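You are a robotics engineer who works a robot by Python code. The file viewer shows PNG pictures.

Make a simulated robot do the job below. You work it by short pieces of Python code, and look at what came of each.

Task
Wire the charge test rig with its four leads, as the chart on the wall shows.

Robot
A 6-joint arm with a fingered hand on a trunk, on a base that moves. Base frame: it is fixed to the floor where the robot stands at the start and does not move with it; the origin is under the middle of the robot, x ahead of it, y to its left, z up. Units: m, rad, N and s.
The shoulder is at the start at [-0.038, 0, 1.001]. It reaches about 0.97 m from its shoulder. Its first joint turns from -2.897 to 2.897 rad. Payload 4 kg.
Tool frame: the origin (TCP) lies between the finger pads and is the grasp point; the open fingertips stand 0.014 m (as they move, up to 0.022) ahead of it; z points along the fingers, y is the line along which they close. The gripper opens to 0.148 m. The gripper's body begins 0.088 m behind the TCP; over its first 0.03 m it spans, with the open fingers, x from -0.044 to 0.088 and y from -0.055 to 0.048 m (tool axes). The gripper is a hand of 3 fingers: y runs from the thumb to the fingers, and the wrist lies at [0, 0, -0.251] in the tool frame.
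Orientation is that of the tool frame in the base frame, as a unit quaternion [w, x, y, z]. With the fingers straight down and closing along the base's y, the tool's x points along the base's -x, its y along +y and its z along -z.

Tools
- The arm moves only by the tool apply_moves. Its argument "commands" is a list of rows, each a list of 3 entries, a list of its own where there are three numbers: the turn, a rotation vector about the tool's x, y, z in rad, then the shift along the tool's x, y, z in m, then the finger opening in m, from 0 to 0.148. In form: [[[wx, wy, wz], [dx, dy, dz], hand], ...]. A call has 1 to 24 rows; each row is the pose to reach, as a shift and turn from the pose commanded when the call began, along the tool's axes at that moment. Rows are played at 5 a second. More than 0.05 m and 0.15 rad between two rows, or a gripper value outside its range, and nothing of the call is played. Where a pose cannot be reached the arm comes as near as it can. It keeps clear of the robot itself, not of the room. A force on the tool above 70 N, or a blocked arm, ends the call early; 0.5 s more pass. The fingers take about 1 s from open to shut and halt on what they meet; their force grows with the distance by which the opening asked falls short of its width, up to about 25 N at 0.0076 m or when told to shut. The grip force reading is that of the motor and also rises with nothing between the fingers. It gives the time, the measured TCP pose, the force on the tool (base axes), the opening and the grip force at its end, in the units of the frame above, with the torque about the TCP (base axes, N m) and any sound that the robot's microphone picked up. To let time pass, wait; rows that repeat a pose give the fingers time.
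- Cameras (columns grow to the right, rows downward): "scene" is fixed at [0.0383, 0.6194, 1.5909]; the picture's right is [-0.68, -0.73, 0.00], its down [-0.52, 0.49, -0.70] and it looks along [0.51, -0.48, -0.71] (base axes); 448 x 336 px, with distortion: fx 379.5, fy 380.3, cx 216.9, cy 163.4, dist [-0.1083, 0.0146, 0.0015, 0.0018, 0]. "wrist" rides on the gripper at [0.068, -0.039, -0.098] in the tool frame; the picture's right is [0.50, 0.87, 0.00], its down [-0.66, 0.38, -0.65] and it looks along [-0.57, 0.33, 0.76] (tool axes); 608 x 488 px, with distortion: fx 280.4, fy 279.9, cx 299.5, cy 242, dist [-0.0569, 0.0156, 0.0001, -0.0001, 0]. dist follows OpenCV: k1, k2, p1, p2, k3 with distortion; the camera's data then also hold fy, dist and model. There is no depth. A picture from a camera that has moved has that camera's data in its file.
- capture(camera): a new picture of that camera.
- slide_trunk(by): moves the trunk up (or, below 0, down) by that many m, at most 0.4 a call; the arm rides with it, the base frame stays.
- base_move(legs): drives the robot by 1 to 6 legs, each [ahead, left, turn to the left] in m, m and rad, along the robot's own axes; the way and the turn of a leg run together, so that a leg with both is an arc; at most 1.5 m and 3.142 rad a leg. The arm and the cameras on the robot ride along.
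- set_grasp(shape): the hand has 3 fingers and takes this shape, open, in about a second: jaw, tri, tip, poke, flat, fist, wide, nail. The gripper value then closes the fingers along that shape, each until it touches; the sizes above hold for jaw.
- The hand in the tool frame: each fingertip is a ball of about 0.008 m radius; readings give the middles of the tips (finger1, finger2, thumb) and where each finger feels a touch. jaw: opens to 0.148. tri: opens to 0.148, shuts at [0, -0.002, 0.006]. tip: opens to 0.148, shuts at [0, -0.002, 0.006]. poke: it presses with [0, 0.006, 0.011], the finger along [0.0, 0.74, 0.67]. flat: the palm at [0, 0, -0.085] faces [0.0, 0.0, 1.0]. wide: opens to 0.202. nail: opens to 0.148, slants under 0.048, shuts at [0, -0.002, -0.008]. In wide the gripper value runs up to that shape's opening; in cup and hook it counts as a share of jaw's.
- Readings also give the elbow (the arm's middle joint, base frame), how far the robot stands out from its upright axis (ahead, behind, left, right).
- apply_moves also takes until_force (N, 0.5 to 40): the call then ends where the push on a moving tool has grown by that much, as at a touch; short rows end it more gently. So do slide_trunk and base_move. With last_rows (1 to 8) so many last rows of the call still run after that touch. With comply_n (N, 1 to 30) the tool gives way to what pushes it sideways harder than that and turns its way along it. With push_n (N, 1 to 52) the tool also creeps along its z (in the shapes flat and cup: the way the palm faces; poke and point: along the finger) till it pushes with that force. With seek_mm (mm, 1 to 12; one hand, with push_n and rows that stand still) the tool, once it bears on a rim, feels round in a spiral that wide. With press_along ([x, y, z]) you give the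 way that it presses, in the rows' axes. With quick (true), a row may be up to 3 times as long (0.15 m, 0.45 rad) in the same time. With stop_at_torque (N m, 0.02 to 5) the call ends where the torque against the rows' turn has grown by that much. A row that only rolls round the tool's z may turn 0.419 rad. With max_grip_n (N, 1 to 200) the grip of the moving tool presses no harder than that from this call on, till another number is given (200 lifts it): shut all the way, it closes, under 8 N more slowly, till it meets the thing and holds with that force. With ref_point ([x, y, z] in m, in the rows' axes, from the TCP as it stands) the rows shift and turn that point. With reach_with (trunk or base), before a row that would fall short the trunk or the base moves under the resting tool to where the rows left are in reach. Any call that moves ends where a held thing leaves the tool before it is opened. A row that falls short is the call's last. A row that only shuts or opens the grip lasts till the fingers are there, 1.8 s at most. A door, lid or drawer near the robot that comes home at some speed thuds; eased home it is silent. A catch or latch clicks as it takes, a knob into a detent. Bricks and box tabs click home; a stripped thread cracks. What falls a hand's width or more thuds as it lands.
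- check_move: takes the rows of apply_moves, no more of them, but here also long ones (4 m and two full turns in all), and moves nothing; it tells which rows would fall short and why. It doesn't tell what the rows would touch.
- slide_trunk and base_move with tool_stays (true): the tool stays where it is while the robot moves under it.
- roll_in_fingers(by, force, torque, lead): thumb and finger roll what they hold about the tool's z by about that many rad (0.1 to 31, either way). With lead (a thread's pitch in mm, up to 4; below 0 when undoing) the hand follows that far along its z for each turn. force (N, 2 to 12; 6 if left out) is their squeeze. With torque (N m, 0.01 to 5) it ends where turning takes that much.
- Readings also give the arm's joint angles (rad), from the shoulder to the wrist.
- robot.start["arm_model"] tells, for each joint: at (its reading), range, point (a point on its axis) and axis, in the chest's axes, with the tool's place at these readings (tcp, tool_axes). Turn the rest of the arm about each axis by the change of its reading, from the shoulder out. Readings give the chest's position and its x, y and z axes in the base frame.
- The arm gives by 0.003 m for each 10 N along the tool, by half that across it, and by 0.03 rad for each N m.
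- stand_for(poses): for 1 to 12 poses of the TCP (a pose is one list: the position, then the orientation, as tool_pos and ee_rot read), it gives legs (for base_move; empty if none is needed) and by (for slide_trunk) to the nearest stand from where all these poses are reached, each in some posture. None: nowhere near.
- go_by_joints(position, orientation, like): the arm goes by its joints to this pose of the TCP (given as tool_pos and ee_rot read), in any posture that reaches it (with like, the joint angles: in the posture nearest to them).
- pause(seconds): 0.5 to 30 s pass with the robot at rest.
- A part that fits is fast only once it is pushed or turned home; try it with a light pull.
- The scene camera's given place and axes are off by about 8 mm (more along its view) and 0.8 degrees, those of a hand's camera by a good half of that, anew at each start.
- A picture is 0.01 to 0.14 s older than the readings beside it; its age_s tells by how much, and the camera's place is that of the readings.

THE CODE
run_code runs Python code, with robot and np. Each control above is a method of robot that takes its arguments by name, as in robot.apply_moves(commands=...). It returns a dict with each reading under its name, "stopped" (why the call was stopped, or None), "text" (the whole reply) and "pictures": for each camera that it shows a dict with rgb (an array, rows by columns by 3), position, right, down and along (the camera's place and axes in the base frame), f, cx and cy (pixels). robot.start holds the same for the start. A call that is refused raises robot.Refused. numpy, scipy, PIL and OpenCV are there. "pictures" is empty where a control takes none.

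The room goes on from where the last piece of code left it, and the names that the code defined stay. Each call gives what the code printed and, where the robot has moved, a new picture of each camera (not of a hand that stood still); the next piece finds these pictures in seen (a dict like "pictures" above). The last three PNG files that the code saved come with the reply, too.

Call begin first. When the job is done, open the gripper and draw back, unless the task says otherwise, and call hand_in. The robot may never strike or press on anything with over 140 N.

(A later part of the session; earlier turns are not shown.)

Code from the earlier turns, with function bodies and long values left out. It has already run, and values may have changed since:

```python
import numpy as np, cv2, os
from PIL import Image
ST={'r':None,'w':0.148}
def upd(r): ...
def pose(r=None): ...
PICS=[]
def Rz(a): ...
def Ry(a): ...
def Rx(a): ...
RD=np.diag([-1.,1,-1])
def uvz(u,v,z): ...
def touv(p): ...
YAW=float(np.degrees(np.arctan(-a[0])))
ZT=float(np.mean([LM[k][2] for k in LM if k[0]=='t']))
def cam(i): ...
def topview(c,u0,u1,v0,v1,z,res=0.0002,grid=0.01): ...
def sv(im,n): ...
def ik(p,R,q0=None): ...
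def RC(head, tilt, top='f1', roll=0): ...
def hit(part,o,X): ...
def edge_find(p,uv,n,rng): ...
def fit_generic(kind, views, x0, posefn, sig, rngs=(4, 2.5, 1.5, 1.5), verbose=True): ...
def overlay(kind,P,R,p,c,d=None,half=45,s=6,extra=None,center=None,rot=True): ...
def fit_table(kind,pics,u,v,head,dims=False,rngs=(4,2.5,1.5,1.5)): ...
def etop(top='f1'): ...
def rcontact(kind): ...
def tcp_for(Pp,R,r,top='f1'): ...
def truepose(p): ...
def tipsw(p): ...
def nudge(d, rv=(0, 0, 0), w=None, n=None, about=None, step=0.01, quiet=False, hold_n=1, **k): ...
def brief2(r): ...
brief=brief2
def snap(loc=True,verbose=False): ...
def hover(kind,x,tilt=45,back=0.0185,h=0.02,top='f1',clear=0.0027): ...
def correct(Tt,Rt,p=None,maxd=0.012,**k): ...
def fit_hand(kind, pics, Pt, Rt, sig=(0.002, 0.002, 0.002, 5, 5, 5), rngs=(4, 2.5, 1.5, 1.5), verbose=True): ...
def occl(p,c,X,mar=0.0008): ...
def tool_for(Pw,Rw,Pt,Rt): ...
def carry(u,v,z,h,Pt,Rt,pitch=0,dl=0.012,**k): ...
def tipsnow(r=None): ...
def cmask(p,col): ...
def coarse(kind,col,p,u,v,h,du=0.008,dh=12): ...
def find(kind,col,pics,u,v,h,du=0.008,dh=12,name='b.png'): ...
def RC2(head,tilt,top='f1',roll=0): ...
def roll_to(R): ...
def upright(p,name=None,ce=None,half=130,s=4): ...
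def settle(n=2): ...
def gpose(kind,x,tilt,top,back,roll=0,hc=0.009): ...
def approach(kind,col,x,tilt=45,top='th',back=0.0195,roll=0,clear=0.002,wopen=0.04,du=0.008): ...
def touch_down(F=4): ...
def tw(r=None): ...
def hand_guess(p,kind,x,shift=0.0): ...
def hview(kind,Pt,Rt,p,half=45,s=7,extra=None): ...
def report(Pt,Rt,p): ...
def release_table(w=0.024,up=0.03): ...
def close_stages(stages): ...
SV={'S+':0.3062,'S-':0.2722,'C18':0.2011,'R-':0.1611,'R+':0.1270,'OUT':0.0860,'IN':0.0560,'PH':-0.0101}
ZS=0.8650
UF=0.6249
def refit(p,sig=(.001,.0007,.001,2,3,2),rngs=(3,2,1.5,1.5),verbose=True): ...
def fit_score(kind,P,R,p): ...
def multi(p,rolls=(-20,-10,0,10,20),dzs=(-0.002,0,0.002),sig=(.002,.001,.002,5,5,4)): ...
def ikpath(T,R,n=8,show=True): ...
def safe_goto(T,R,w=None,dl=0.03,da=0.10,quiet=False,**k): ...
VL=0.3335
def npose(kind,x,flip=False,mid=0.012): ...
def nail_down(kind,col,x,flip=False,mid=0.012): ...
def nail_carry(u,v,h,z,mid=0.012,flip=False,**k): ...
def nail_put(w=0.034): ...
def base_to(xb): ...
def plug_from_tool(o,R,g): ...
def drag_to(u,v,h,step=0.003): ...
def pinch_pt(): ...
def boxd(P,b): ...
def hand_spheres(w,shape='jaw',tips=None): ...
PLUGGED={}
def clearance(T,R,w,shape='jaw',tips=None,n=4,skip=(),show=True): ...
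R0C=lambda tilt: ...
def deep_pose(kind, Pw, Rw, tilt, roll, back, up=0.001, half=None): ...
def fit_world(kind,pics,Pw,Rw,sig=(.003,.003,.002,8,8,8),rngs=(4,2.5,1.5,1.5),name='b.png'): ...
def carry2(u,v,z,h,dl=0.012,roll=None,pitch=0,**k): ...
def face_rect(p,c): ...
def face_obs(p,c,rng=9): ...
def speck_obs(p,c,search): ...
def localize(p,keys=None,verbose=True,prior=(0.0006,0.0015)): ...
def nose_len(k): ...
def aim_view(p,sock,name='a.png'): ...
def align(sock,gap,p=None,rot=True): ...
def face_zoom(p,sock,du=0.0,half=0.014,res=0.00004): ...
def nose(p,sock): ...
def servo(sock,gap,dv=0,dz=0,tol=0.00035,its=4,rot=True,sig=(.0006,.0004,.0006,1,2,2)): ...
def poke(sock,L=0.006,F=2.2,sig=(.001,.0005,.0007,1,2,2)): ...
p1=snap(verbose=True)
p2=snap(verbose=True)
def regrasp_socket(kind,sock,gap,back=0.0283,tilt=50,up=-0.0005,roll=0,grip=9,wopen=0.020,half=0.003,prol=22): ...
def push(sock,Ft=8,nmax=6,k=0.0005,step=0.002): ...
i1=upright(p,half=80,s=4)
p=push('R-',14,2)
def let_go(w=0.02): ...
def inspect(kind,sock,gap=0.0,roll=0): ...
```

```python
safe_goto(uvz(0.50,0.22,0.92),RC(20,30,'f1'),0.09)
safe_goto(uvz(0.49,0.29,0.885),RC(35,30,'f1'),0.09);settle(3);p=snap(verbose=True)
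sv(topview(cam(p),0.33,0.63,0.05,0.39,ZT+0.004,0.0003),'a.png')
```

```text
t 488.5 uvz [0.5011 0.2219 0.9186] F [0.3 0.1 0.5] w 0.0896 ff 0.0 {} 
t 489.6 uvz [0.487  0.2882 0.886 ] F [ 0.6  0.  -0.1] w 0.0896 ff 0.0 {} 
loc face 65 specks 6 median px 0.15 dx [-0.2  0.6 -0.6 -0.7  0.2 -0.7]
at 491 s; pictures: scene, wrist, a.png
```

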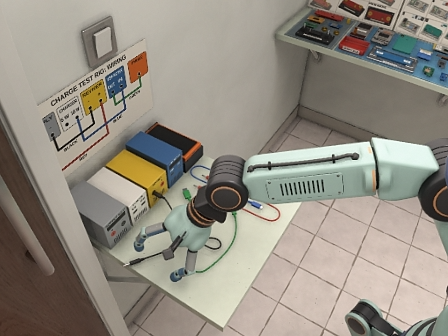

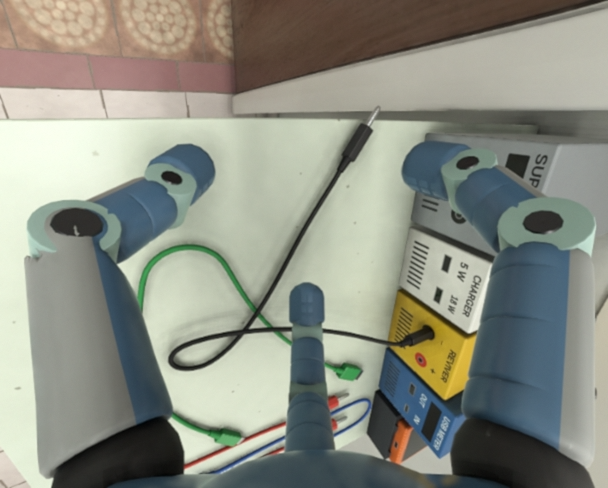

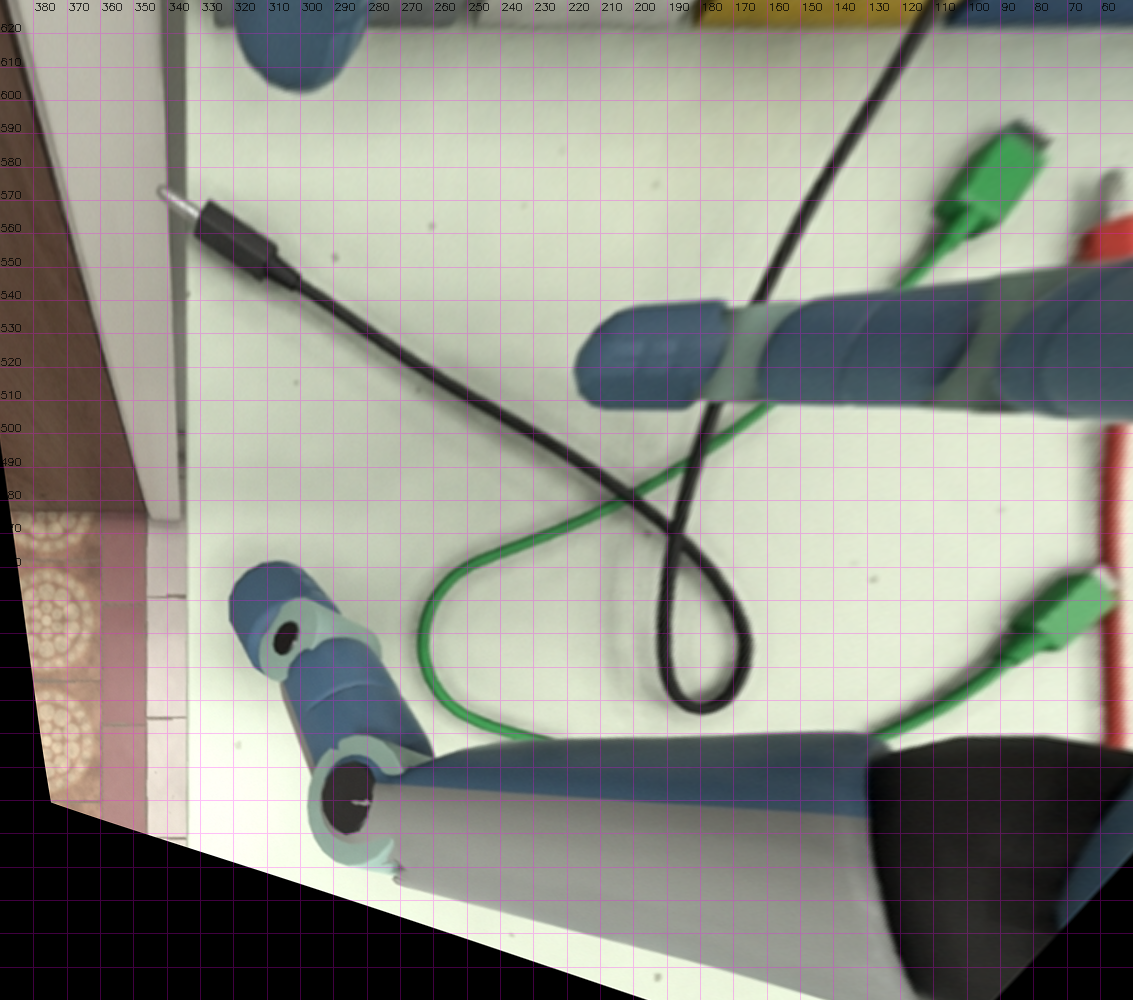

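```python
xk1=find('B','k',[p],0.564,0.3285,55,du=0.003,dh=6)
for fl in (False,True):
    T,R,w=npose('B',xk1,fl);print(fl);clearance(T,R,w,'nail',skip=('table',));clearance(T+[0,0,0.04],R,0.04,'nail',skip=('table',))
def nail_down(kind,col,x,flip=False,mid=0.012,H=0.035):
    T,R,w=npose(kind,x,flip,mid)
    safe_goto(T+[0,0,H],R,0.04,quiet=True);settle(4)
    p=snap();x=find(kind,col,[p],*x[:3],du=0.003,dh=6);T,R,w=npose(kind,x,flip,mid)
    ST['g']=dict(kind=kind,col=col,x=np.array(x[:3]),R=R,T=T,top='nail',w=w,flip=flip,mid=mid)
    correct(T+[0,0,0.016],R,p,maxd=0.04,w=w,quiet=True);settle(2)
    correct(T+[0,0,0.011],R,quiet=True,maxd=0.02)
    r=nudge((0,0,-0.016),step=0.001,until_force=3,hold_n=0,quiet=True);r=settle();tw();return snap()
def nail_close():
    r=upd(robot.apply_moves(commands=[[[0,0,0],[0,0,0],0.0]]*6,max_grip_n=5,push_n=3));ST['w']=0.0;brief(r);p1=snap(loc=False)
    r=nudge((0,0,0.010),step=0.004,hold_n=2);tw();p=snap()
    sv(np.hstack([np.array(Image.fromarray(q['rgb'][::-1,::-1]).crop((215,175,385,345)).resize((560,560),Image.BICUBIC)) for q in (p1,p)]),'a.png');return p
def nail_carry(u,v,h,z,**k):
    g=ST['g'];T,R,_=npose(g['kind'],(u,v,h),g['flip'],g['mid']);return safe_goto(T+[0,0,z],R,dl=0.012,da=0.08,**k)
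safe_goto(uvz(0.49,0.27,0.92),RC(35,25,'f1'),0.06)
base_to(-0.02)
safe_goto(uvz(0.50,0.28,0.91),Rz(YAW+55+180)@RD,0.06);print(ST['r']['joint angles'])
upd(robot.set_grasp(shape='nail'));ST['w']=0.04;settle(4)
```

```text
fit n 135 rms 0.31 x [ 0.5632  0.329  55.735 ] sd [0.0001 0.0001 0.2423]
False
clear [('supply', 'thprox', 8.9), ('supply', 'thmid', 10.9), ('supply', 'thdist', 27.9), ('supply', 'palm', 28.2)]
clear [('supply', 'thprox', 4.9), ('supply', 'thmid', 6.9), ('supply', 'thdist', 23.9), ('charger', 'thprox', 29.0)]
True
clear [('supply', 'f1prox', 9.6), ('supply', 'f1mid', 11.6), ('supply', 'f1dist', 19.3), ('supply', 'palm', 21.6)]
clear [('supply', 'f1prox', 9.6), ('supply', 'f1mid', 11.5), ('supply', 'f1dist', 16.4), ('handle', 'cam', 29.9)]
t 491.4 uvz [0.4896 0.2701 0.9182] F [0.5 0.4 1. ] w 0.0555 ff 0.0 {} 
base [-0.0168, -0.0022, 0.004] None
t 495.9 uvz [0.4992 0.2795 0.9108] F [-0.8  0.3  0.3] w 0.0609 ff 0.0 {} 
[-0.822, 0.442, 0.0, 1.005, -0.18, 1.527, 1.183]
at 500 s; pictures: scene, wrist, b.png
```

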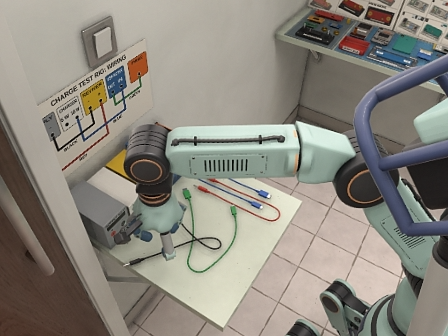

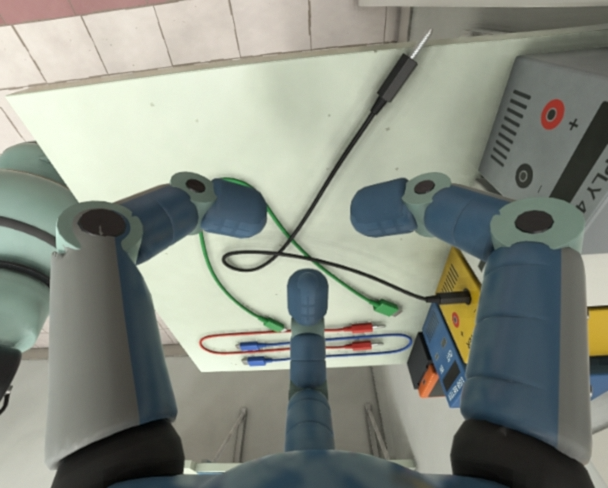

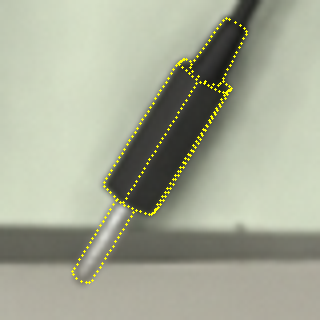

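```python
p0=nail_down('B','k',xk1,flip=True)
p=nail_close()
nail_carry(0.525,0.345,68,0.006)
nail_carry(0.528,0.358,70,0.001);settle(2);p=snap()
sv(topview(cam(p),0.45,0.60,0.25,0.39,ZT+0.004,0.0002),'c.png')
```

```text
fit n 135 rms 0.37 x [ 0.563   0.329  56.3006] sd [0.0001 0.0001 0.2015]
corr mm [ -1.2  -0.4 -17.5] deg [ 0.1 -0.2  0.6]
corr mm [-0.6  0.8 -5.6] deg [-0.2  0.2  0.1]
t 509.4 uvz [0.5585 0.3178 0.8197] F [ 0.5 -0.5  1.8] w 0.0304 ff 0.1 {'touch': [None, None, [0.0001, -0.0224, -0.0005]], 'stopped in row 16': "the force on the tool changed by as much as was asked; the commanded pose now lies on the row's line, as far along as the tool got"} STOP:stopped in row 16: the force on the tool changed by as much as was asked; the commanded pose now lies on the row's line, as far along as the tool got
   tips z-ZT [7.7 8.4 8.1] f1-f2 gap 40.2 tool [[20.3, 12.6, -8.1], [-19.9, 11.5, -8.8], [0.0, -23.1, -8.5]]
t 512.3 uvz [0.5579 0.3175 0.8195] F [ 0.  -0.5  3. ] w 0.0146 ff 4.9 {'touch': [[0.0095, 0.0017, -0.0062], [-0.0101, 0.0017, -0.006], [-0.0001, -0.0098, -0.0055]]} 
t 513.4 uvz [0.5584 0.3174 0.8287] F [-0.3 -0.2  0.2] w 0.0134 ff 5.2 {'touch': [[0.0084, -0.0006, -0.0044], [-0.0077, -0.0002, -0.0037], [0.0006, -0.0088, -0.0065]]} 
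   tips z-ZT [17.7 18.3 17.7] f1-f2 gap 19.6 tool [[9.8, 6.8, -9.1], [-9.8, 7.1, -9.7], [0.9, -14.4, -9.1]]
t 514.7 uvz [0.5234 0.3333 0.8271] F [ 0.5 -0.6 -0.4] w 0.0134 ff 5.1 {'touch': [[0.0083, -0.0002, -0.0044], [-0.0078, -0.0002, -0.0046], [0.0009, -0.0092, -0.0051]]} 
t 515.6 uvz [0.529  0.343  0.8199] F [-0.4 -0.6 -0.2] w 0.0134 ff 5.0 {'touch': [[0.0075, 0.0, -0.0037], [-0.0093, 0.0, -0.0048], [-0.0003, -0.009, -0.0059]]}
at 516 s; pictures: scene, wrist, b.png, a.png, c.png
```

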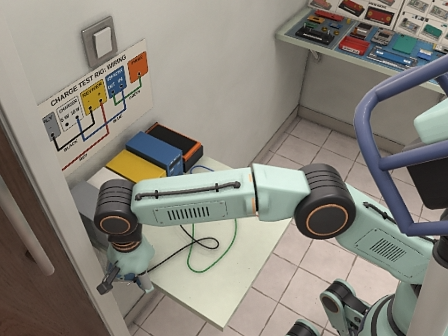

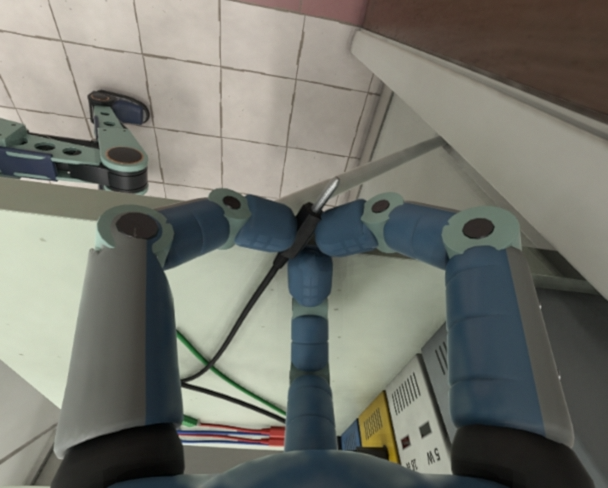

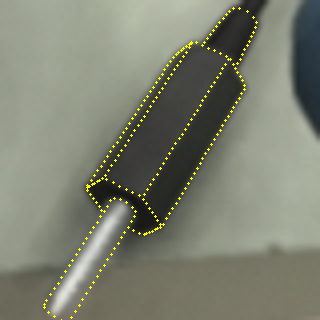

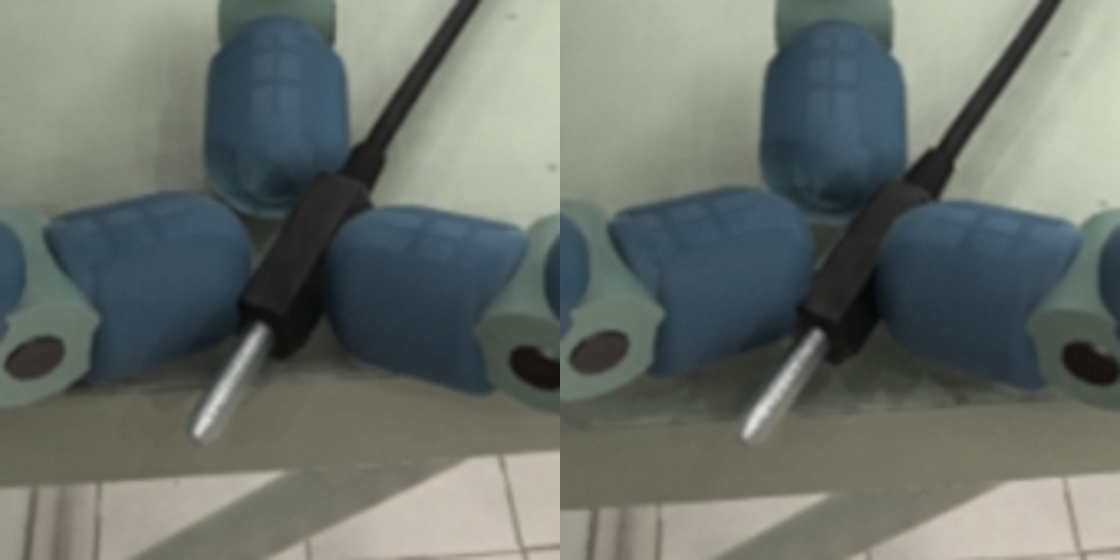

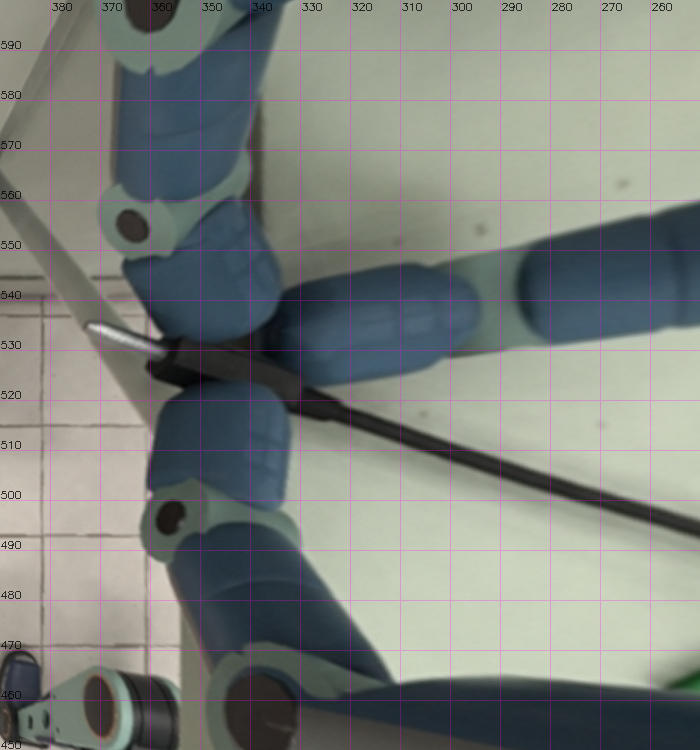

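```python
r=nudge((0,0,0.001),w=0.036,n=2,hold_n=5);r=nudge((0,0,0.03),hold_n=4);p1=snap(verbose=True)
upright(p1,'a.png',ce=uvz(0.525,0.345,ZT),half=90,s=5)
```

```text
t 518.6 uvz [0.5292 0.3441 0.8199] F [-0.3 -0.2  0. ] w 0.035 ff 0.0 {} 
t 520.1 uvz [0.5278 0.344  0.8517] F [ 0.1  0.2 -0. ] w 0.035 ff 0.1 {} 
loc face 43 specks 5 median px 0.2 dx [ 0.3 -0.4 -1.2 -0.6  1.  -0.7]
at 520 s; pictures: scene, wrist, a.png
```

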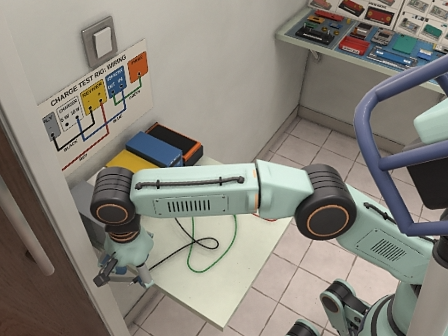

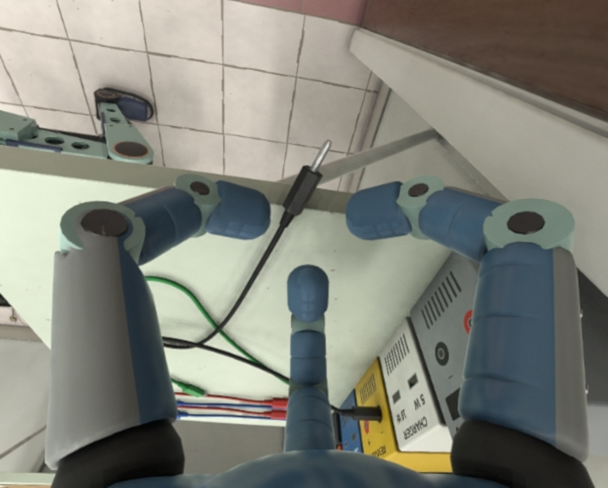

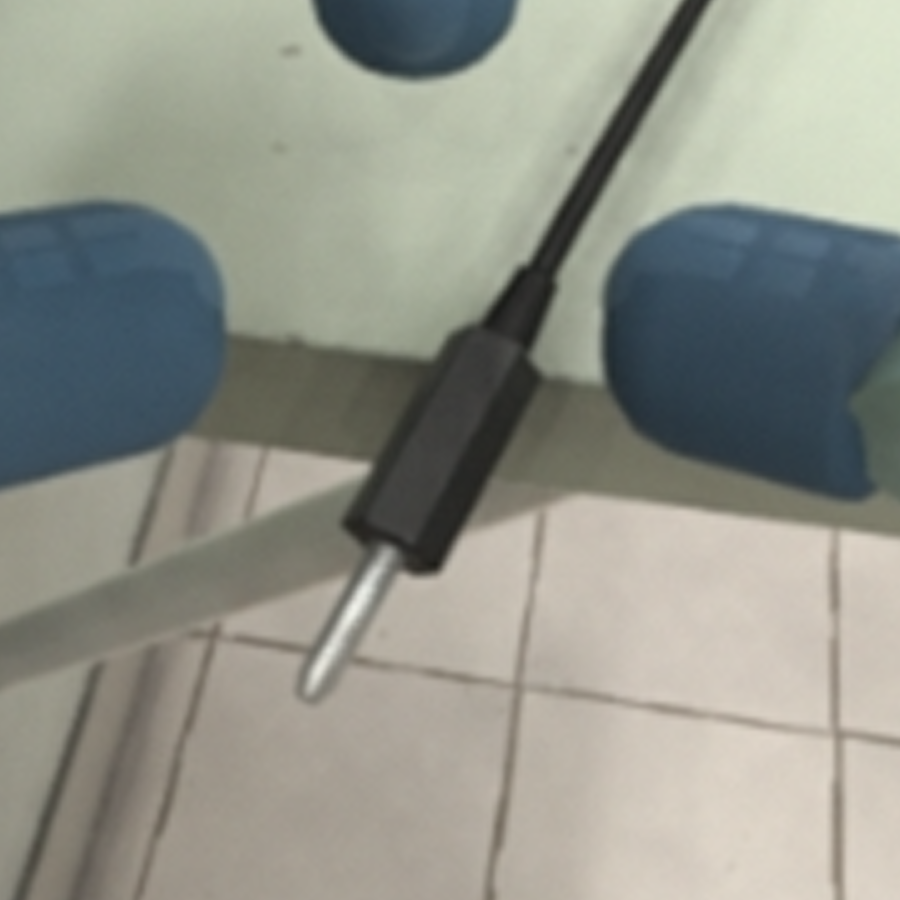

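```python
import datetime, inspect as _insp
print(pose())
print(len(PICS))
```

```text
up (rgb, name, box=None, s=3)
Kof (p)
Rof (p)
ray (p, uv)
proj (p, X)
onplane (p, uv, z=None, n=None, d=None)
tri (obs)
s_ (x, y)
w_ (x, y)
hold (w, n=2, **k)
cap (c='wrist')
upd (r)
pose (r=None)
quat (R)
rows_to (p, R, w, dl=0.03, da=0.1, p0=None, R0=None, nmin=1)
brief (r)
goto (p, R=None, w=None, dl=0.03, da=0.1, quiet=False, **k)
chk (p, R, w=None)
shot (name=None)
Rz (a)
Ry (a)
Rx (a)
uvz (u, v, z)
touv (p)
Rview (head, tilt)
save_rot (p, name, box=None, s=2)
least_squares (fun, x0, jac='2-point', bounds=(-inf, inf), method='trf', ftol=1e-08, xtol=1e-08, gtol=1e-08, x_scale=None, loss='linear', f_scale=1.0, diff_step=None, tr_solver=None, tr_options=None, jac_sparsity=None, max_nfev=None, verbose=0, args=(), kwargs=None, callback=None, workers=None)
r2 (x, y, s=2)
r1 (x, y)
add (i, d, f)
ortho (R)
camwith (p, x, mode='mean', dx=None)
refine_blob (p, uv, rad)
BA (OBS, mode, perimg=None, x0=None)
meancam (p)
_cw (p, x, mode='pic', dx=None)
lmrad (k, c, X)
resid ()
cam (i)
rect (c, O, ex, ey, w, h, res)
topview (c, u0, u1, v0, v1, z, res=0.0002, grid=0.01)
faceview (c, u, v0, v1, z0, z1, res=0.0002, grid=0.01)
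sv (im, n)
toolcam (p)
gridded (im, x1, y0, res, sx=-1, step=0.01, lab=1000)
chest (r=None)
fk (q, r=None, pts=False)
ik (p, R, q0=None)
RC (head, tilt, top='f1', roll=0)
cr (x, y)
bearing (c, uv)
localize (p, keys=None, verbose=True, prior=(0.0006, 0.0015))
look (P, h, t, w=None, loc=True)
map_coordinates (input, coordinates, output=None, order=3, mode='constant', cval=0.0, prefilter=True)
prism (sec, x0, x1, s0=1.0, s1=1.0)
rsec (w, h)
csec (r, n=12)
model (kind, d=None)
hit (part, o, X)
finger_caps (tips, shape='jaw')
occl (p, c, X, mar=0.0008)
samples (kind, P, R, c, p, d=None, sil=True, step=0.001)
spts (kind, S, d=None)
edge_find (p, uv, n, rng)
fit_generic (kind, views, x0, posefn, sig, rngs=(4, 2.5, 1.5, 1.5), verbose=True)
overlay (kind, P, R, p, c, d=None, half=45, s=6, extra=None, center=None, rot=True)
fit_table (kind, pics, u, v, head, dims=False, rngs=(4, 2.5, 1.5, 1.5))
etop (top='f1')
rcontact (kind)
tcp_for (Pp, R, r, top='f1')
truepose (p)
tipsw (p)
nudge (d, rv=(0, 0, 0), w=None, n=None, about=None, step=0.01, quiet=False, hold_n=1, **k)
brief2 (r)
snap (loc=True, verbose=False)
hover (kind, x, tilt=45, back=0.0185, h=0.02, top='f1', clear=0.0027)
correct (Tt, Rt, p=None, maxd=0.012, **k)
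upright (p, name=None, ce=None, half=130, s=4)
fit_hand (kind, pics, Pt, Rt, sig=(0.002, 0.002, 0.002, 5, 5, 5), rngs=(4, 2.5, 1.5, 1.5), verbose=True)
tool_for (Pw, Rw, Pt, Rt)
carry (u, v, z, h, Pt, Rt, pitch=0, dl=0.012, **k)
tipsnow (r=None)
tw (r=None)
cmask (p, col)
coarse (kind, col, p, u, v, h, du=0.008, dh=12)
find (kind, col, pics, u, v, h, du=0.008, dh=12, name='b.png')
RC2 (head, tilt, top='f1', roll=0)
roll_to (R)
safe_goto (T, R, w=None, dl=0.03, da=0.1, quiet=False, **k)
settle (n=2)
gpose (kind, x, tilt, top, back, roll=0, hc=0.009)
approach (kind, col, x, tilt=45, top='th', back=0.0195, roll=0, clear=0.002, wopen=0.04, du=0.008)
touch_down (F=4)
hand_guess (p, kind, x, shift=0.0)
hview (kind, Pt, Rt, p, half=45, s=7, extra=None)
report (Pt, Rt, p)
release_table (w=0.024, up=0.03)
close_stages (stages)
carry2 (u, v, z, h, dl=0.012, roll=None, pitch=0, **k)
refit (p, sig=(0.001, 0.0007, 0.001, 2, 3, 2), rngs=(3, 2, 1.5, 1.5), verbose=True)
fit_score (kind, P, R, p)
multi (p, rolls=(-20, -10, 0, 10, 20), dzs=(-0.002, 0, 0.002), sig=(0.002, 0.001, 0.002, 5, 5, 4))
ikpath (T, R, n=8, show=True)
npose (kind, x, flip=False, mid=0.012)
nail_down (kind, col, x, flip=False, mid=0.012, H=0.035)
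nail_carry (u, v, h, z, **k)
nail_put (w=0.034)
base_to (xb)
plug_from_tool (o, R, g)
drag_to (u, v, h, step=0.003)
pinch_pt ()
boxd (P, b)
hand_spheres (w, shape='jaw', tips=None)
clearance (T, R, w, shape='jaw', tips=None, n=4, skip=(), show=True)
R0C (tilt)
fit_world (kind, pics, Pw, Rw, sig=(0.003, 0.003, 0.002, 8, 8, 8), rngs=(4, 2.5, 1.5, 1.5), name='b.png')
face_rect (p, c)
face_obs (p, c, rng=9)
speck_obs (p, c, search)
nose_len (k)
aim_view (p, sock, name='a.png')
align (sock, gap, p=None, rot=True)
face_zoom (p, sock, du=0.0, half=0.014, res=4e-05)
nose (p, sock)
servo (sock, gap, dv=0, dz=0, tol=0.00035, its=4, rot=True, sig=(0.0006, 0.0004, 0.0006, 1, 2, 2))
poke (sock, L=0.006, F=2.2, sig=(0.001, 0.0005, 0.0007, 1, 2, 2))
push (sock, Ft=8, nmax=6, k=0.0005, step=0.002)
regrasp_socket (kind, sock, gap, back=0.0283, tilt=50, up=-0.0005, roll=0, grip=9, wopen=0.02, half=0.003, prol=22)
let_go (w=0.02)
inspect (kind, sock, gap=0.0, roll=0)
nail_close ()
(array([0.4295, 0.4609, 0.8517]), array([[ 0.1101,  0.9939,  0.0028],
       [ 0.9939, -0.1101, -0.0002],
       [ 0.0002,  0.0028, -1.    ]]))
148
at 520 s; pictures: none, as the robot has not moved
```

```python
p1=PICS[-1]
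r=nudge((-0.02,0,0.07),hold_n=1)
r=upd(robot.set_grasp(shape='jaw'));ST['w']=0.148
r=nudge((0,0,0),w=0.05,n=1,hold_n=4,max_grip_n=200)
print(r['joint angles'])
Pw=uvz(.528,.357,.822);Rw=Rz(YAW+70)
for tilt,roll in[(48,30),(48,-30),(48,0),(35,30),(35,-30)]:
    T,R,U=deep_pose('B',Pw,Rw,tilt,roll,0.016,half=0.005)
    print(tilt,roll,touv(T));clearance(T,R,0.022);print(ik(T,R,np.array(ST['r']['joint angles'])))
p=snap();sv(p['rgb'],'a.png');sv(upright(p1,ce=Pw,half=80,s=4),'b.png')
```

```text
t 522.1 uvz [0.509  0.3452 0.9195] F [-0.4 -0.2 -0.1] w 0.035 ff 0.1 {} 
t 525.8 uvz [0.5091 0.3452 0.9193] F [ 0.1 -0.  -0.1] w 0.0489 ff 0.1 {} 
[-0.909, 0.651, 0.0, 0.627, -0.195, 1.709, 0.984]
48 30 [0.5265 0.3405 0.8293]
clear [('table', 'f2prox', -16.3), ('table', 'f2dist', -15.0), ('table', 'f2mid', -14.3), ('table', 'thdist', 5.4)]
(array([-0.4966,  0.4843,  0.    ,  1.4073,  0.9678,  1.0906, -0.2031]), np.float64(1.8086009849307726e-07))
48 -30 [0.5186 0.3434 0.8293]
clear [('table', 'thprox', -16.3), ('table', 'thmid', -14.3), ('table', 'thdist', -10.1), ('table', 'f2dist', -0.2)]
(array([-0.7328,  0.1996,  0.    ,  1.9632, -0.9887, -0.1906,  1.0453]), np.float64(2.660192110332046e-07))
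48 0 [0.5225 0.3419 0.8304]
clear [('table', 'f2dist', -7.3), ('table', 'thdist', -1.9), ('table', 'f2mid', -0.2), ('table', 'thmid', -0.2)]
(array([-0.6057,  0.2923,  0.    ,  1.6956,  0.9663,  0.6069, -0.5852]), np.float64(3.313559960682622e-07))
35 30 [0.527  0.3421 0.8291]
clear [('table', 'f2dist', -13.4), ('table', 'f2mid', -10.1), ('table', 'f2prox', -7.6), ('table', 'f2nail', 4.0)]
(array([-0.5477,  0.5714,  0.    ,  1.1564,  0.6929,  1.2647,  0.0509]), np.float64(1.292466226422798e-07))
35 -30 [0.5192 0.3449 0.8291]
clear [('table', 'thmid', -9.4), ('table', 'thprox', -7.6), ('table', 'thdist', -7.6), ('table', 'f2nail', -0.2)]
(array([-0.8436,  0.2108,  0.    ,  1.8588, -0.8035,  0.1687,  0.9173]), np.float64(2.69734520858329e-07))
at 526 s; pictures: scene, wrist, a.png, b.png
```

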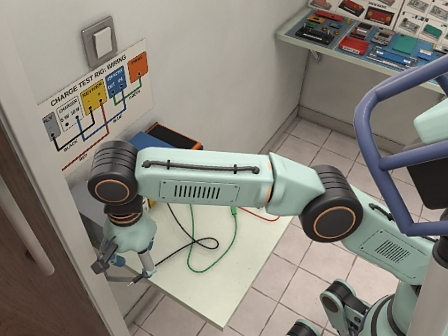

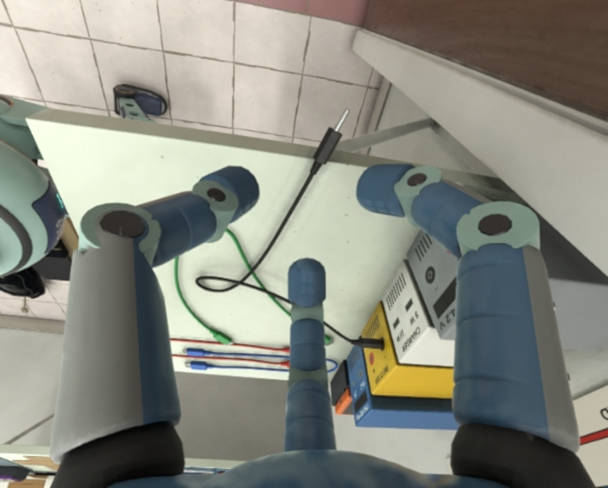

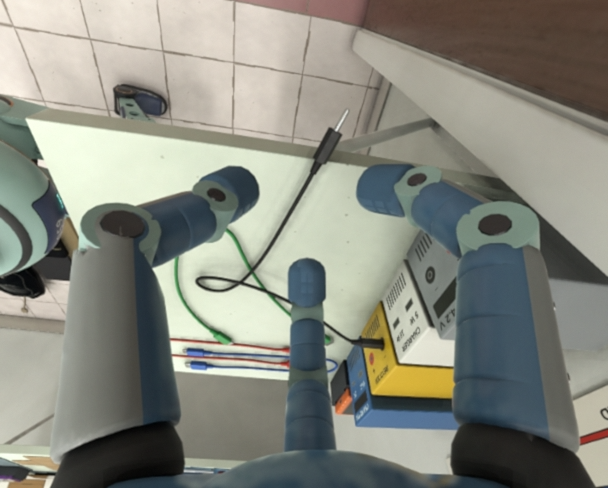

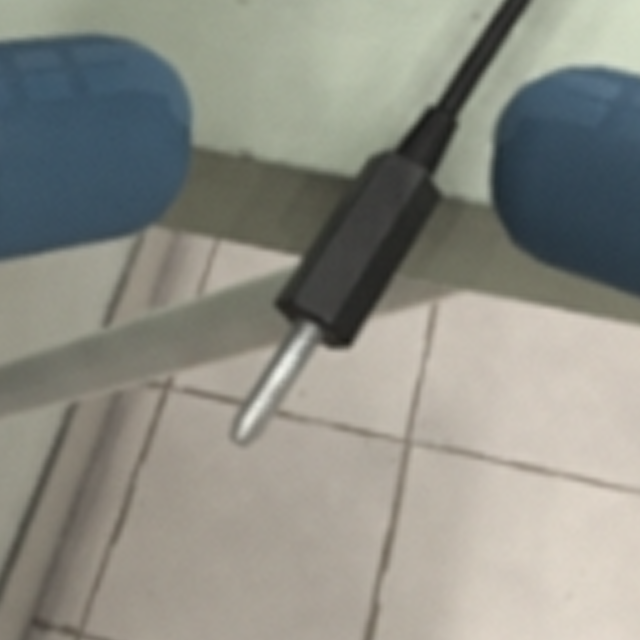

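```python
p2=p
T,R,U=deep_pose('B',Pw,Rw,40,0,0.016,half=0.005)
ikpath(T+U*0.04,R,6)
safe_goto(T+U*0.04,R,0.04);settle(3);p3=snap(verbose=True)
Pw,Rw=fit_world('B',[p1,p2,p3],uvz(.528,.357,.824),Rz(YAW+70),sig=(.003,.003,.003,15,8,8))
sv(upright(p3,ce=Pw,half=70,s=5),'a.png')
```

```text
[-0.88  0.52  0.    0.89 -0.15  1.46  0.9 ] 0.0
[-0.85  0.42  0.    1.08 -0.09  1.26  0.78] 0.0
[-0.81  0.36  0.    1.24  0.    1.08  0.63] 0.0
[-0.77  0.31  0.    1.36  0.13  0.92  0.43] 0.0
[-0.72  0.28  0.    1.46  0.31  0.8   0.18] 0.0
[-0.67  0.27  0.    1.54  0.55  0.72 -0.14] 0.0
t 528.9 uvz [0.5208 0.3426 0.8715] F [0.4 0.5 0.3] w 0.0404 ff 0.0 {} 
loc face 32 specks 3 median px 0.15 dx [ 0.8  0.6 -0.6 -0.2 -0.6 -0.2]
fit n 379 rms 0.31 x [ 0.0012 -0.0009 -0.0004 -5.4768  9.8858  2.0141] sd [0.0001 0.     0.0001 1.3255 0.5417 0.2317]
front [0.5289 0.3577 0.8215] head/pitch/roll [71.6 10.  -5.4]
at 530 s; pictures: scene, wrist, b.png, a.png
```

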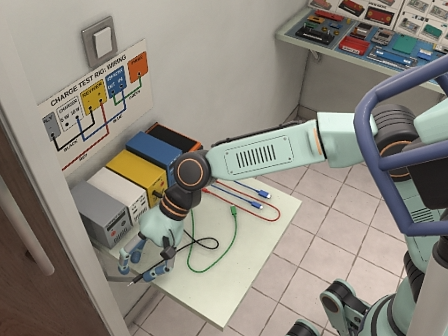

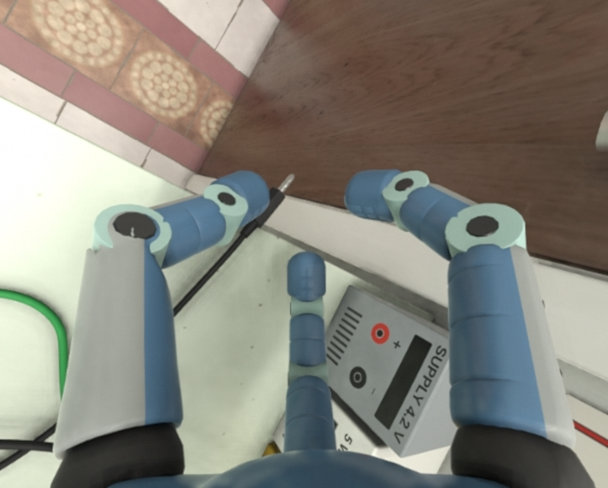

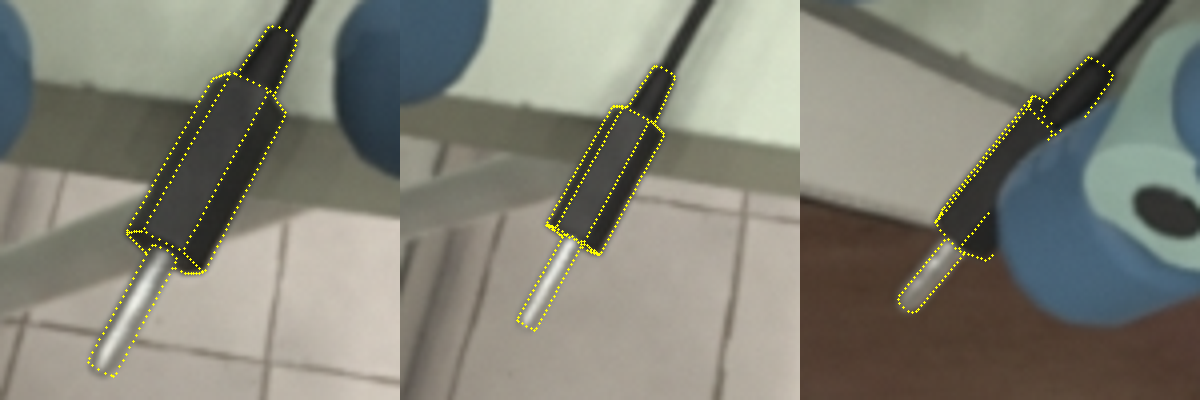

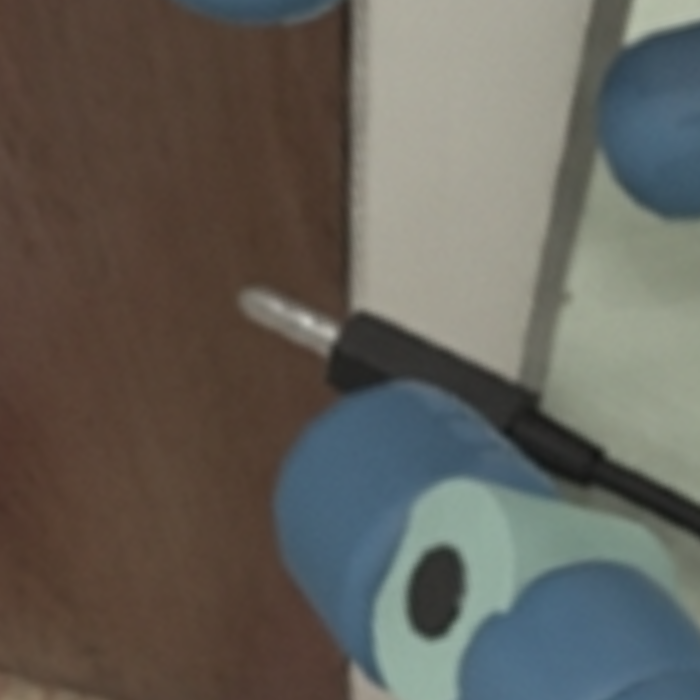

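```python
q0=np.array(ST['r']['joint angles'])
for back in (0.018,0.015):
  for tilt in (48,40,32):
    for roll in (-30,-20,-10,0,10,20,30):
        T,R,U=deep_pose('B',Pw,Rw,tilt,roll,back,half=0.005)
        print(back,tilt,roll,end=' ');clearance(T,R,0.020,n=3)
```

```text
0.018 48 -30 clear [('table', 'thdist', -9.4), ('table', 'thmid', -9.2), ('table', 'thprox', -9.0)]
0.018 48 -20 clear [('table', 'thdist', -6.7), ('table', 'thmid', -5.0), ('table', 'thprox', -1.2)]
0.018 48 -10 clear [('table', 'thdist', -3.4), ('table', 'f2dist', -1.3), ('table', 'thmid', -0.6)]
0.018 48 0 clear [('table', 'f2dist', -4.1), ('table', 'thdist', -0.4), ('table', 'f2nail', 1.9)]
0.018 48 10 clear [('table', 'f2dist', -6.7), ('table', 'f2nail', 2.1), ('table', 'thdist', 2.3)]
0.018 48 20 clear [('table', 'f2dist', -7.9), ('table', 'f2mid', -0.2), ('table', 'f2nail', 2.6)]
0.018 48 30 clear [('table', 'f2dist', -10.5), ('table', 'f2mid', -4.7), ('table', 'f2prox', -0.7)]
0.018 40 -30 clear [('table', 'thdist', -7.8), ('table', 'thmid', -7.2), ('table', 'thprox', -4.4)]
0.018 40 -20 clear [('table', 'thdist', -4.9), ('table', 'thmid', -2.7), ('table', 'f2nail', 0.4)]
0.018 40 -10 clear [('table', 'thdist', -2.0), ('table', 'f2dist', -1.1), ('table', 'f2nail', 0.2)]
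0.018 40 0 clear [('table', 'f2dist', -3.8), ('table', 'f2nail', 0.2), ('table', 'thdist', 0.5)]
0.018 40 10 clear [('table', 'f2dist', -6.5), ('table', 'f2nail', 0.4), ('table', 'thdist', 2.6)]
0.018 40 20 clear [('table', 'f2dist', -8.3), ('table', 'f2nail', 0.8), ('table', 'f2mid', 2.2)]
0.018 40 30 clear [('table', 'f2dist', -9.8), ('table', 'f2mid', -2.4), ('table', 'f2nail', 1.5)]
0.018 32 -30 clear [('table', 'thdist', -6.4), ('table', 'thmid', -5.5), ('table', 'thprox', -0.3)]
0.018 32 -20 clear [('table', 'thdist', -3.5), ('table', 'thmid', -0.7), ('table', 'f2nail', 0.7)]
0.018 32 -10 clear [('table', 'f2nail', -1.5), ('table', 'thdist', -1.0), ('table', 'f2dist', -0.7)]
0.018 32 0 clear [('table', 'f2dist', -3.4), ('table', 'f2nail', -1.5), ('table', 'thdist', 1.0)]
0.018 32 10 clear [('table', 'f2dist', -6.1), ('table', 'f2nail', -1.2), ('table', 'thdist', 2.8)]
0.018 32 20 clear [('table', 'f2dist', -8.6), ('table', 'f2nail', -0.8), ('table', 'f2mid', 4.3)]
0.018 32 30 clear [('table', 'f2dist', -9.2), ('table', 'f2mid', -0.4), ('table', 'f2nail', -0.2)]
0.015 48 -30 clear [('table', 'thmid', -9.8), ('table', 'thprox', -9.5), ('table', 'thdist', -9.0)]
0.015 48 -20 clear [('table', 'thdist', -5.8), ('table', 'thmid', -5.5), ('table', 'thprox', -1.7)]
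0.015 48 -10 clear [('table', 'thdist', -2.1), ('table', 'thmid', -1.1), ('table', 'f2dist', -0.7)]
0.015 48 0 clear [('table', 'f2dist', -3.2), ('table', 'thdist', 1.1), ('table', 'thmid', 3.3)]
0.015 48 10 clear [('table', 'f2dist', -5.4), ('table', 'f2mid', 3.6), ('table', 'thdist', 3.8)]
0.015 48 20 clear [('table', 'f2dist', -8.3), ('table', 'f2mid', -0.8), ('table', 'f2nail', 5.4)]
0.015 48 30 clear [('table', 'f2dist', -9.7), ('table', 'f2mid', -5.2), ('table', 'f2prox', -1.2)]
0.015 40 -30 clear [('table', 'thmid', -7.8), ('table', 'thdist', -7.0), ('table', 'thprox', -4.9)]
0.015 40 -20 clear [('table', 'thdist', -3.4), ('table', 'thmid', -3.2), ('table', 'f2dist', 2.0)]
0.015 40 -10 clear [('table', 'f2dist', -0.7), ('table', 'thdist', -0.3), ('table', 'thmid', 1.4)]
0.015 40 0 clear [('table', 'f2dist', -3.2), ('table', 'thdist', 2.4), ('table', 'f2nail', 3.0)]
0.015 40 10 clear [('table', 'f2dist', -5.1), ('table', 'f2nail', 3.2), ('table', 'thdist', 4.7)]
0.015 40 20 clear [('table', 'f2dist', -7.6), ('table', 'f2mid', 1.6), ('table', 'f2nail', 3.6)]
0.015 40 30 clear [('table', 'f2dist', -8.7), ('table', 'f2mid', -2.9), ('table', 'f2prox', 4.0)]
0.015 32 -30 clear [('table', 'thmid', -5.5), ('table', 'thdist', -4.7), ('table', 'thprox', -0.9)]
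0.015 32 -20 clear [('table', 'thdist', -1.5), ('table', 'thmid', -0.8), ('table', 'f2nail', 1.5)]
0.015 32 -10 clear [('table', 'f2dist', -0.5), ('table', 'thdist', 1.2), ('table', 'f2nail', 1.3)]
0.015 32 0 clear [('table', 'f2dist', -3.1), ('table', 'f2nail', 1.3), ('table', 'thdist', 3.3)]
0.015 32 10 clear [('table', 'f2dist', -5.2), ('table', 'f2nail', 1.6), ('table', 'thdist', 5.0)]
0.015 32 20 clear [('table', 'f2dist', -6.9), ('table', 'f2nail', 2.0), ('table', 'f2mid', 3.8)]
0.015 32 30 clear [('table', 'f2dist', -8.7), ('table', 'f2mid', -0.9), ('table', 'f2nail', 2.6)]
at 530 s; pictures: none, as the robot has not moved
```

```python
for head in (72,55):
 for ex,pit in ((0.006,13),(0.010,16),(0.016,20)):
  Rh=Rz(YAW+head)@Ry(pit);E=uvz(0.521,VL,ZT+0.0027);Ph=E+Rh[:,0]*(0.0233+0.002+ex)
  for tilt in (48,42):
    for roll in (-30,0,30):
        T,R,U=deep_pose('B',Ph,Rh,tilt,roll,0.017,half=0.005)
        print(head,ex,tilt,roll,end=' ');clearance(T,R,0.020,n=2)
```

```text
72 0.006 48 -30 clear [('table', 'thmid', -10.0), ('table', 'thprox', -7.5)]
72 0.006 48 0 clear [('table', 'f2dist', -6.0), ('table', 'f2mid', 2.0)]
72 0.006 48 30 clear [('table', 'f2dist', -12.7), ('table', 'f2mid', -11.0)]
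72 0.006 42 -30 clear [('table', 'thmid', -8.1), ('table', 'thdist', -5.6)]
72 0.006 42 0 clear [('table', 'f2dist', -5.2), ('table', 'thdist', 3.5)]
72 0.006 42 30 clear [('table', 'f2dist', -12.2), ('table', 'f2mid', -9.4)]
72 0.01 48 -30 clear [('table', 'thmid', -9.4), ('table', 'thprox', -6.9)]
72 0.01 48 0 clear [('table', 'f2dist', -4.9), ('table', 'f2mid', 1.1)]
72 0.01 48 30 clear [('table', 'f2dist', -12.5), ('table', 'f2mid', -11.7)]
72 0.01 42 -30 clear [('table', 'thmid', -7.1), ('table', 'thprox', -3.5)]
72 0.01 42 0 clear [('table', 'f2dist', -3.8), ('table', 'f2mid', 2.9)]
72 0.01 42 30 clear [('table', 'f2dist', -12.0), ('table', 'f2mid', -10.2)]
72 0.016 48 -30 clear [('table', 'thmid', -8.0), ('table', 'thprox', -6.9)]
72 0.016 48 0 clear [('table', 'f2dist', -3.3), ('table', 'f2mid', -1.0)]
72 0.016 48 30 clear [('table', 'f2mid', -13.5), ('table', 'f2dist', -12.7)]
72 0.016 42 -30 clear [('table', 'thmid', -5.0), ('table', 'thprox', -3.7)]
72 0.016 42 0 clear [('table', 'f2dist', -1.9), ('table', 'f2mid', 0.7)]
72 0.016 42 30 clear [('table', 'f2mid', -12.1), ('table', 'f2dist', -11.3)]
55 0.006 48 -30 clear [('table', 'thprox', -7.5), ('table', 'thmid', -6.2)]
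55 0.006 48 0 clear [('table', 'f2dist', -8.3), ('table', 'f2nail', 1.8)]
55 0.006 48 30 clear [('table', 'f2dist', -14.0), ('table', 'f2mid', -11.0)]
55 0.006 42 -30 clear [('table', 'thprox', -3.3), ('table', 'thmid', -1.9)]
55 0.006 42 0 clear [('table', 'f2dist', -7.8), ('table', 'f2nail', 0.7)]
55 0.006 42 30 clear [('table', 'f2dist', -14.1), ('table', 'f2mid', -9.4)]
55 0.01 48 -30 clear [('table', 'thprox', -6.1), ('table', 'thmid', -4.1)]
55 0.01 48 0 clear [('table', 'f2dist', -7.6), ('table', 'f2mid', 1.1)]
55 0.01 48 30 clear [('table', 'f2dist', -14.8), ('table', 'f2mid', -11.7)]
55 0.01 42 -30 clear [('table', 'thprox', -1.1), ('table', 'f2dist', -1.1)]
55 0.01 42 0 clear [('table', 'f2dist', -7.4), ('table', 'f2mid', 2.9)]
55 0.01 42 30 clear [('table', 'f2dist', -14.3), ('table', 'f2mid', -10.2)]
55 0.016 48 -30 clear [('table', 'thprox', -2.6), ('table', 'thmid', -0.6)]
55 0.016 48 0 clear [('table', 'f2dist', -7.8), ('table', 'f2mid', -1.0)]
55 0.016 48 30 clear [('table', 'f2dist', -14.3), ('table', 'f2mid', -13.5)]
55 0.016 42 -30 clear [('table', 'f2dist', 1.4), ('table', 'thprox', 2.4)]
55 0.016 42 0 clear [('table', 'f2dist', -6.8), ('table', 'f2mid', 0.7)]
55 0.016 42 30 clear [('table', 'f2dist', -13.9), ('table', 'f2mid', -12.1)]
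at 530 s; pictures: none, as the robot has not moved
```

```python
def deep2(kind,Pw,Rw,tilt,roll,back,up=0.0,half=None,dyaw=0):
    C=Pw-Rw[:,0]*back;Rq=Rz(dyaw)@Rw
    return deep_pose(kind,C+Rq[:,0]*back,Rq,tilt,roll,back,up,half)
res=[]
for back in (0.017,0.0155,0.014):
  for tilt in (48,42,36):
    for dy in (-20,-10,0,8,15):
      for roll in (-30,-24,-10,-5,0):
        T,R,U=deep2('B',Pw,Rw,tilt,roll,back,0.0005,0.0054,dy)
        res.append((round(clearance(T,R,0.019,show=False)*1000,1),back,tilt,dy,roll))
for ro in (-30,-24,-10,-5,0):
    print(ro,sorted([x for x in res if x[4]==ro],reverse=True)[:10])
for tilt,back in((48,.018),(48,.0155),(42,.0155),(42,.014),(36,.014)):
    for gap in (0.012,0.008):
        T,R,U=deep_pose('B',uvz(UF-gap,SV['S-'],ZS),Rz(YAW),tilt,0,back,0,0.0054);print(tilt,back,gap,end=' ');clearance(T,R,0.0145,n=2)
```

```text
-30 [(np.float64(1.4), 0.014, 36, -20, -30), (np.float64(0.5), 0.0155, 36, -20, -30), (np.float64(-0.2), 0.017, 36, -20, -30), (np.float64(-3.3), 0.014, 36, -10, -30), (np.float64(-3.7), 0.014, 42, -20, -30), (np.float64(-3.8), 0.0155, 36, -10, -30), (np.float64(-4.4), 0.017, 36, -10, -30), (np.float64(-4.5), 0.0155, 42, -20, -30), (np.float64(-5.0), 0.017, 42, -20, -30), (np.float64(-6.3), 0.014, 42, -10, -30)]
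-24 [(np.float64(1.1), 0.017, 36, -20, -24), (np.float64(0.8), 0.0155, 36, -20, -24), (np.float64(0.5), 0.014, 36, -20, -24), (np.float64(0.3), 0.014, 42, -20, -24), (np.float64(0.1), 0.0155, 42, -20, -24), (np.float64(-0.1), 0.014, 36, -10, -24), (np.float64(-0.2), 0.017, 42, -20, -24), (np.float64(-0.9), 0.0155, 36, -10, -24), (np.float64(-1.7), 0.017, 36, -10, -24), (np.float64(-3.0), 0.014, 42, -10, -24)]
-10 [(np.float64(-0.3), 0.014, 42, 0, -10), (np.float64(-0.3), 0.014, 36, 0, -10), (np.float64(-0.9), 0.0155, 42, 0, -10), (np.float64(-0.9), 0.0155, 36, 0, -10), (np.float64(-1.2), 0.017, 36, 0, -10), (np.float64(-1.3), 0.014, 36, 8, -10), (np.float64(-1.5), 0.014, 48, 0, -10), (np.float64(-1.5), 0.014, 36, -10, -10), (np.float64(-1.6), 0.014, 42, -10, -10), (np.float64(-1.7), 0.017, 42, -10, -10)]
-5 [(np.float64(0.1), 0.014, 36, 8, -5), (np.float64(-0.8), 0.0155, 36, 8, -5), (np.float64(-0.9), 0.014, 42, 8, -5), (np.float64(-1.4), 0.014, 48, 0, -5), (np.float64(-1.5), 0.0155, 42, 8, -5), (np.float64(-1.5), 0.014, 42, 0, -5), (np.float64(-1.5), 0.014, 36, 0, -5), (np.float64(-1.7), 0.017, 36, 8, -5), (np.float64(-1.7), 0.014, 36, 15, -5), (np.float64(-2.0), 0.014, 48, 8, -5)]
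0 [(np.float64(-0.4), 0.014, 36, 15, 0), (np.float64(-0.8), 0.014, 36, 8, 0), (np.float64(-1.1), 0.014, 42, 8, 0), (np.float64(-1.2), 0.0155, 36, 15, 0), (np.float64(-1.2), 0.014, 42, 15, 0), (np.float64(-1.5), 0.014, 48, 8, 0), (np.float64(-1.8), 0.0155, 42, 8, 0), (np.float64(-1.8), 0.014, 48, 15, 0), (np.float64(-1.9), 0.0155, 42, 15, 0), (np.float64(-1.9), 0.0155, 36, 8, 0)]
48 0.018 0.012 clear [('supply', 'f1dist', 7.0), ('supply', 'f1nail', 7.4)]
48 0.018 0.008 clear [('supply', 'f1dist', 3.0), ('supply', 'f1nail', 3.4)]
48 0.0155 0.012 clear [('supply', 'f1dist', 4.5), ('supply', 'f1nail', 4.9)]
48 0.0155 0.008 clear [('supply', 'f1dist', 0.5), ('supply', 'f1nail', 0.9)]
42 0.0155 0.012 clear [('supply', 'f1dist', 3.0), ('supply', 'f1nail', 3.9)]
42 0.0155 0.008 clear [('supply', 'f1dist', -1.0), ('supply', 'f1nail', -0.1)]
42 0.014 0.012 clear [('supply', 'f1dist', 1.5), ('supply', 'f1nail', 2.4)]
42 0.014 0.008 clear [('supply', 'f1dist', -2.5), ('supply', 'f1nail', -1.6)]
36 0.014 0.012 clear [('supply', 'f1dist', 0.2), ('supply', 'f1nail', 1.7)]
36 0.014 0.008 clear [('supply', 'f1dist', -3.8), ('supply', 'f1nail', -2.3)]
at 530 s; pictures: none, as the robot has not moved
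```

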